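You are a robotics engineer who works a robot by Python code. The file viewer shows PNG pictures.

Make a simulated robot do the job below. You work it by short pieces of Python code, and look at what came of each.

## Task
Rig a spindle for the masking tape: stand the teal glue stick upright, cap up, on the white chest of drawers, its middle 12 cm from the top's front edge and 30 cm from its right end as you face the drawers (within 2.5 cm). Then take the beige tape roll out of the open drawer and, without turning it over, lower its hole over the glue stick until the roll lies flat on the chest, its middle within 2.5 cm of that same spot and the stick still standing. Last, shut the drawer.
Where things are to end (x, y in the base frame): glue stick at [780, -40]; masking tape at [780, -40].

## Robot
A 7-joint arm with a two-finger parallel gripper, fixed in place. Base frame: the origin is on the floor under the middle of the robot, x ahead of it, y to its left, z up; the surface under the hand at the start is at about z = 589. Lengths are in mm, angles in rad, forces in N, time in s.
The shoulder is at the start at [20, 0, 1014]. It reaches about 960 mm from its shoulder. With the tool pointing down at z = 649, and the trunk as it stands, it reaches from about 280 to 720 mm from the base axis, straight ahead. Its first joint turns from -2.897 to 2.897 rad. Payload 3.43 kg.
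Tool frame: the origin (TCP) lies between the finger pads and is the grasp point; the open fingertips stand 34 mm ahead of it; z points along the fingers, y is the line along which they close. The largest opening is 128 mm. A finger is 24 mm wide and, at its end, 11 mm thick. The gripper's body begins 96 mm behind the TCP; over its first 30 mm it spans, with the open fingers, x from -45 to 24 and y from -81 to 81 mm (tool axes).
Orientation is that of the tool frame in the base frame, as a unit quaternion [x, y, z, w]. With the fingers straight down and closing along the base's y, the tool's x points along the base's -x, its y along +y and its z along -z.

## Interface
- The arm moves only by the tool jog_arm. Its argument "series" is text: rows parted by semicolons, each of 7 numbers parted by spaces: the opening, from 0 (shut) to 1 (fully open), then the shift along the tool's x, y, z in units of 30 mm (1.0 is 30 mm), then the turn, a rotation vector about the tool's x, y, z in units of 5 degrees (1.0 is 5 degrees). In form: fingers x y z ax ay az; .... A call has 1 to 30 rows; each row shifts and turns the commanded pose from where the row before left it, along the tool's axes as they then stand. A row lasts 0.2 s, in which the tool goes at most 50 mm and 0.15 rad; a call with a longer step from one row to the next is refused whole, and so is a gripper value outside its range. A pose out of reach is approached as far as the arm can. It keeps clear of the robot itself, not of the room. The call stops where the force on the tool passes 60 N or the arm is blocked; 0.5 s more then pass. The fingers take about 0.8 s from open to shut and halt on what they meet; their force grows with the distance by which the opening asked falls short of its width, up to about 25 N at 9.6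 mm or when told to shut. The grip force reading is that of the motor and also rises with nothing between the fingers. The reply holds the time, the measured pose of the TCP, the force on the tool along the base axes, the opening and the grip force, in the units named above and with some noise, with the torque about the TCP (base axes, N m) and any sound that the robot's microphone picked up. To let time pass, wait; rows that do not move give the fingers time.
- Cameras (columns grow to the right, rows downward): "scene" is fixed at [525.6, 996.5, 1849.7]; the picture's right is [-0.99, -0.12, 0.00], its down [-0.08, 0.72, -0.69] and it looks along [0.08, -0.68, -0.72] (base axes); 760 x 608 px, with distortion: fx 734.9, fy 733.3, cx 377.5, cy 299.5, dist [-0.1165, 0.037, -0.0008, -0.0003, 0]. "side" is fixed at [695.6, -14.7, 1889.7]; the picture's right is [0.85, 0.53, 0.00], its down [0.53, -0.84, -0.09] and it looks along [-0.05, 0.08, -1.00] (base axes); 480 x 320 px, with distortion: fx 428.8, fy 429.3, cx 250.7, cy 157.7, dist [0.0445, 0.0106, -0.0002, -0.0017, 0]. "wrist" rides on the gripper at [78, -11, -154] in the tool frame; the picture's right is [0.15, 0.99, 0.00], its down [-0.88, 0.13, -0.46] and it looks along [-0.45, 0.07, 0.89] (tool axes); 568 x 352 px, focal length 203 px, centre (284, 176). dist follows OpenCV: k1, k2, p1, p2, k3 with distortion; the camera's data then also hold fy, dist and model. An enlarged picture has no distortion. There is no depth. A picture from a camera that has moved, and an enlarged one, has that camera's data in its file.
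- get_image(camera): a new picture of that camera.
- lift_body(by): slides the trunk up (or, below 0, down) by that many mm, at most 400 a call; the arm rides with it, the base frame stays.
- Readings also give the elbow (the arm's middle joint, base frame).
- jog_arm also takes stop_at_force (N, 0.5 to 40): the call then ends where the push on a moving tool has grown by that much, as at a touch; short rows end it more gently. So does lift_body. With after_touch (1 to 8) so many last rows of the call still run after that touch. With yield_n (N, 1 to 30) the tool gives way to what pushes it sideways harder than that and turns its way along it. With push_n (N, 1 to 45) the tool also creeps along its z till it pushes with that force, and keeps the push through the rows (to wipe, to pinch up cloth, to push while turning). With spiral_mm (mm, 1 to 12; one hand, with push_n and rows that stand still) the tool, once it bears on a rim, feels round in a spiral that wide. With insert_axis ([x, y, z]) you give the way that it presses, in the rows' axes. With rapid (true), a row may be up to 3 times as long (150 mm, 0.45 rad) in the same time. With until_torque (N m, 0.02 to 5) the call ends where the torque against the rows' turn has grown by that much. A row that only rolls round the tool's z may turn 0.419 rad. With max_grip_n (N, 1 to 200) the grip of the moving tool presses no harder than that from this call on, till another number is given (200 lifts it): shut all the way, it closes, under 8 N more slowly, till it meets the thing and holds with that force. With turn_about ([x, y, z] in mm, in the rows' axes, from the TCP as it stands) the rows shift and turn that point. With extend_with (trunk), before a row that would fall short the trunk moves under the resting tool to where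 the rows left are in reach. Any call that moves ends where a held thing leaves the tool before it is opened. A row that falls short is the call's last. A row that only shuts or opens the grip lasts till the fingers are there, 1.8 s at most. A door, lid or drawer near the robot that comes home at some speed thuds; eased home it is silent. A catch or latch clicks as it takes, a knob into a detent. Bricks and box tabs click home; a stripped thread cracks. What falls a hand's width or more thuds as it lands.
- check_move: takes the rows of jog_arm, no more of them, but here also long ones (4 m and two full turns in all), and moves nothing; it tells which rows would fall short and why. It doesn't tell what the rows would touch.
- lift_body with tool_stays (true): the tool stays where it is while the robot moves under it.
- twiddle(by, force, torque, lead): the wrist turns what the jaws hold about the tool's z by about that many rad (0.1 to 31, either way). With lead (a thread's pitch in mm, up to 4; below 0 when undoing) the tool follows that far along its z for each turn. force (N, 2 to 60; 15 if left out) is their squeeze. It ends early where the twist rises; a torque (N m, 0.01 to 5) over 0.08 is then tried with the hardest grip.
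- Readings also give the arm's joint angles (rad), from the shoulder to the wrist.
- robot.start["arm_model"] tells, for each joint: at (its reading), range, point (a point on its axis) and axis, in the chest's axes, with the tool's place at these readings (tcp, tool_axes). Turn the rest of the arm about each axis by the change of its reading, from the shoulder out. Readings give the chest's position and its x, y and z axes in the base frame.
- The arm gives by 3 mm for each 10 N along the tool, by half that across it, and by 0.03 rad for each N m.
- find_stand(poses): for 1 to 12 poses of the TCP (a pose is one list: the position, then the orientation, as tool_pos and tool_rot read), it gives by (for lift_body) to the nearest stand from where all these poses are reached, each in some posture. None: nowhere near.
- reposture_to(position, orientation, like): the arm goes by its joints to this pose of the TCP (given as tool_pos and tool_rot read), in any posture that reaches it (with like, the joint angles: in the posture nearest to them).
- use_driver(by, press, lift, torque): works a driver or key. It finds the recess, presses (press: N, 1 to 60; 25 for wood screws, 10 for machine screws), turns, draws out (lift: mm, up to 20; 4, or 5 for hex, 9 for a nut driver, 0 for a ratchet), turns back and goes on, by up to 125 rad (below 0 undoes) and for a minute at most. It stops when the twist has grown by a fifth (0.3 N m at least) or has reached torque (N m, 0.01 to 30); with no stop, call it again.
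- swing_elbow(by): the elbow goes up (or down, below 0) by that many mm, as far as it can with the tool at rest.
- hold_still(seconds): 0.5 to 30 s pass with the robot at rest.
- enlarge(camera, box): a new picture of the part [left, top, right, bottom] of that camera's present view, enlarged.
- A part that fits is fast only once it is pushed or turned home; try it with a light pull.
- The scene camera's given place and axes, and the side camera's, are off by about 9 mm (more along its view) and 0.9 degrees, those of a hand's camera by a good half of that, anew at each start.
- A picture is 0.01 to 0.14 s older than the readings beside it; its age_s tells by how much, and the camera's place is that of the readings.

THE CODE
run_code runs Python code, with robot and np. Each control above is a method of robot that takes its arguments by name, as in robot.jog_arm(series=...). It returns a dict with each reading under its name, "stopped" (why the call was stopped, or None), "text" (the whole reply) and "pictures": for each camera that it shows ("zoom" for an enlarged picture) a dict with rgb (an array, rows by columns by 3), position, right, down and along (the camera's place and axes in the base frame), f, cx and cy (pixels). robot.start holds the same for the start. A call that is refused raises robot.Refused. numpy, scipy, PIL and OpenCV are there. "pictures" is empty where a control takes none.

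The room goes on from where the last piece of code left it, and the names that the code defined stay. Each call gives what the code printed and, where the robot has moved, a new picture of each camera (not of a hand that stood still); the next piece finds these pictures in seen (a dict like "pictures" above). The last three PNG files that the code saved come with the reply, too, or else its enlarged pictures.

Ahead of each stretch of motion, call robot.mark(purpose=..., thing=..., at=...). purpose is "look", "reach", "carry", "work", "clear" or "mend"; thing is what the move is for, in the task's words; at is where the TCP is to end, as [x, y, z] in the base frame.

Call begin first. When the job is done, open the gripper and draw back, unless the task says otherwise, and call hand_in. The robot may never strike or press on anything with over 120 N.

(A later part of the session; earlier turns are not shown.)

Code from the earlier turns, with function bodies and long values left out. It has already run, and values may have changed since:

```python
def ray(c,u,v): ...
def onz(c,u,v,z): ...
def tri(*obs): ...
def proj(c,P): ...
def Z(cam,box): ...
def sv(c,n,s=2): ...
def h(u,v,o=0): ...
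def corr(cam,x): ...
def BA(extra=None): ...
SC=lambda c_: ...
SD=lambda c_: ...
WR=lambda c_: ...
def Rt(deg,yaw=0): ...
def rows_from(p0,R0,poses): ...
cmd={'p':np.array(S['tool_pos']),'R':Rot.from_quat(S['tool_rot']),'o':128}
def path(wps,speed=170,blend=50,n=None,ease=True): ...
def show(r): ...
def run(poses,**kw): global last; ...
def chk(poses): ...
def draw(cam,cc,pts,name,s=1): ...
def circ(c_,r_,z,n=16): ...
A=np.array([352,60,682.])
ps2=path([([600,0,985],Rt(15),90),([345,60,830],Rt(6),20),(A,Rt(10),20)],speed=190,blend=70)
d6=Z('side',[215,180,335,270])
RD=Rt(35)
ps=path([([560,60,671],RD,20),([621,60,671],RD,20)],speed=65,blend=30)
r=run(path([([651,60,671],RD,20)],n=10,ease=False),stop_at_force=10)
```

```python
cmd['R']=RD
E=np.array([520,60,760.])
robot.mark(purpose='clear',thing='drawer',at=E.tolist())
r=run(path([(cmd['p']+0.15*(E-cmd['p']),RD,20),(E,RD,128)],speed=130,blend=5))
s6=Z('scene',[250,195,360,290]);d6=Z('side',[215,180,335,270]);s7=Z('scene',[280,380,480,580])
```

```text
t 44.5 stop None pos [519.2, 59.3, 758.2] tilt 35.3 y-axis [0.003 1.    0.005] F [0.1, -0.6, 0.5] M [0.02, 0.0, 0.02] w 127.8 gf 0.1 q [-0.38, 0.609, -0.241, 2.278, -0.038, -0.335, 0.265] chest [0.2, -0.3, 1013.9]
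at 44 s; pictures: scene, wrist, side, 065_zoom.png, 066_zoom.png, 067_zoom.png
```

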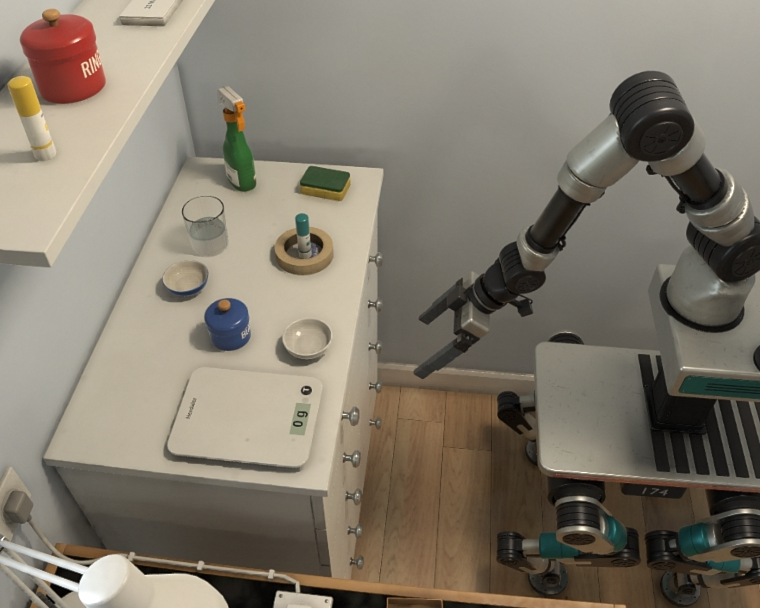

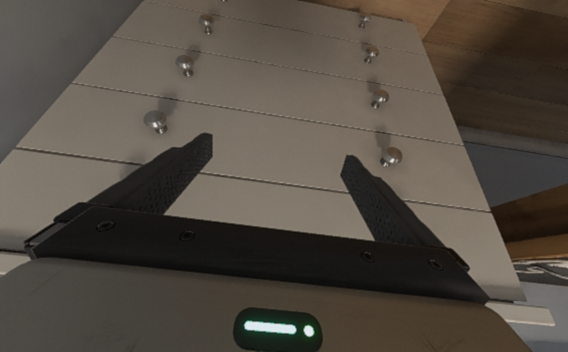

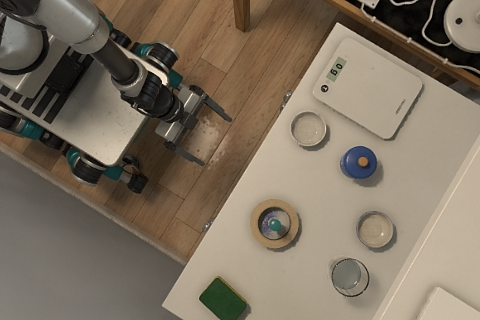

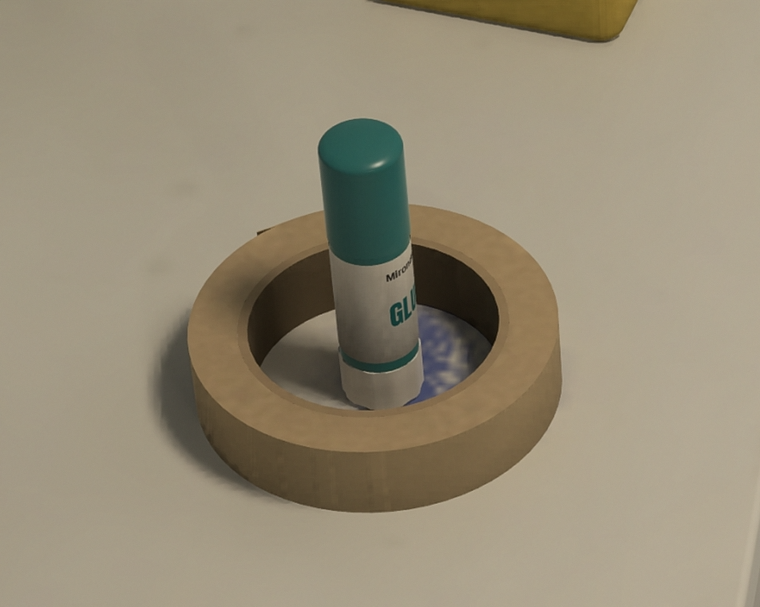

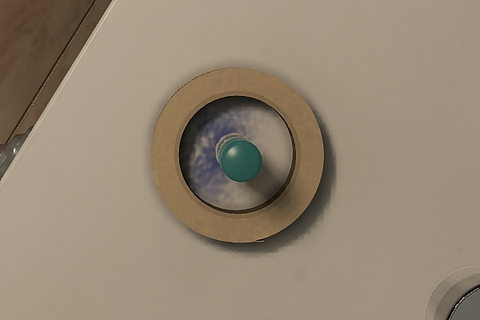

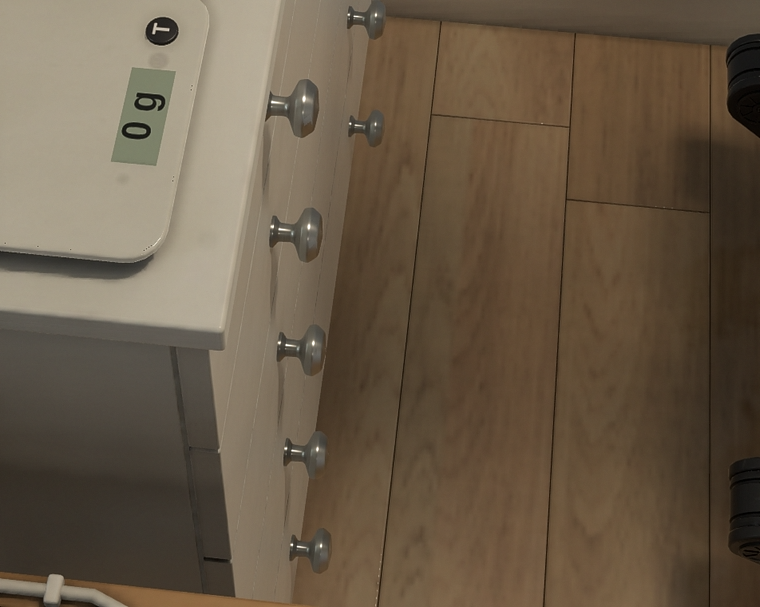

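Request:
hand_in()

```text
Handed in.
```

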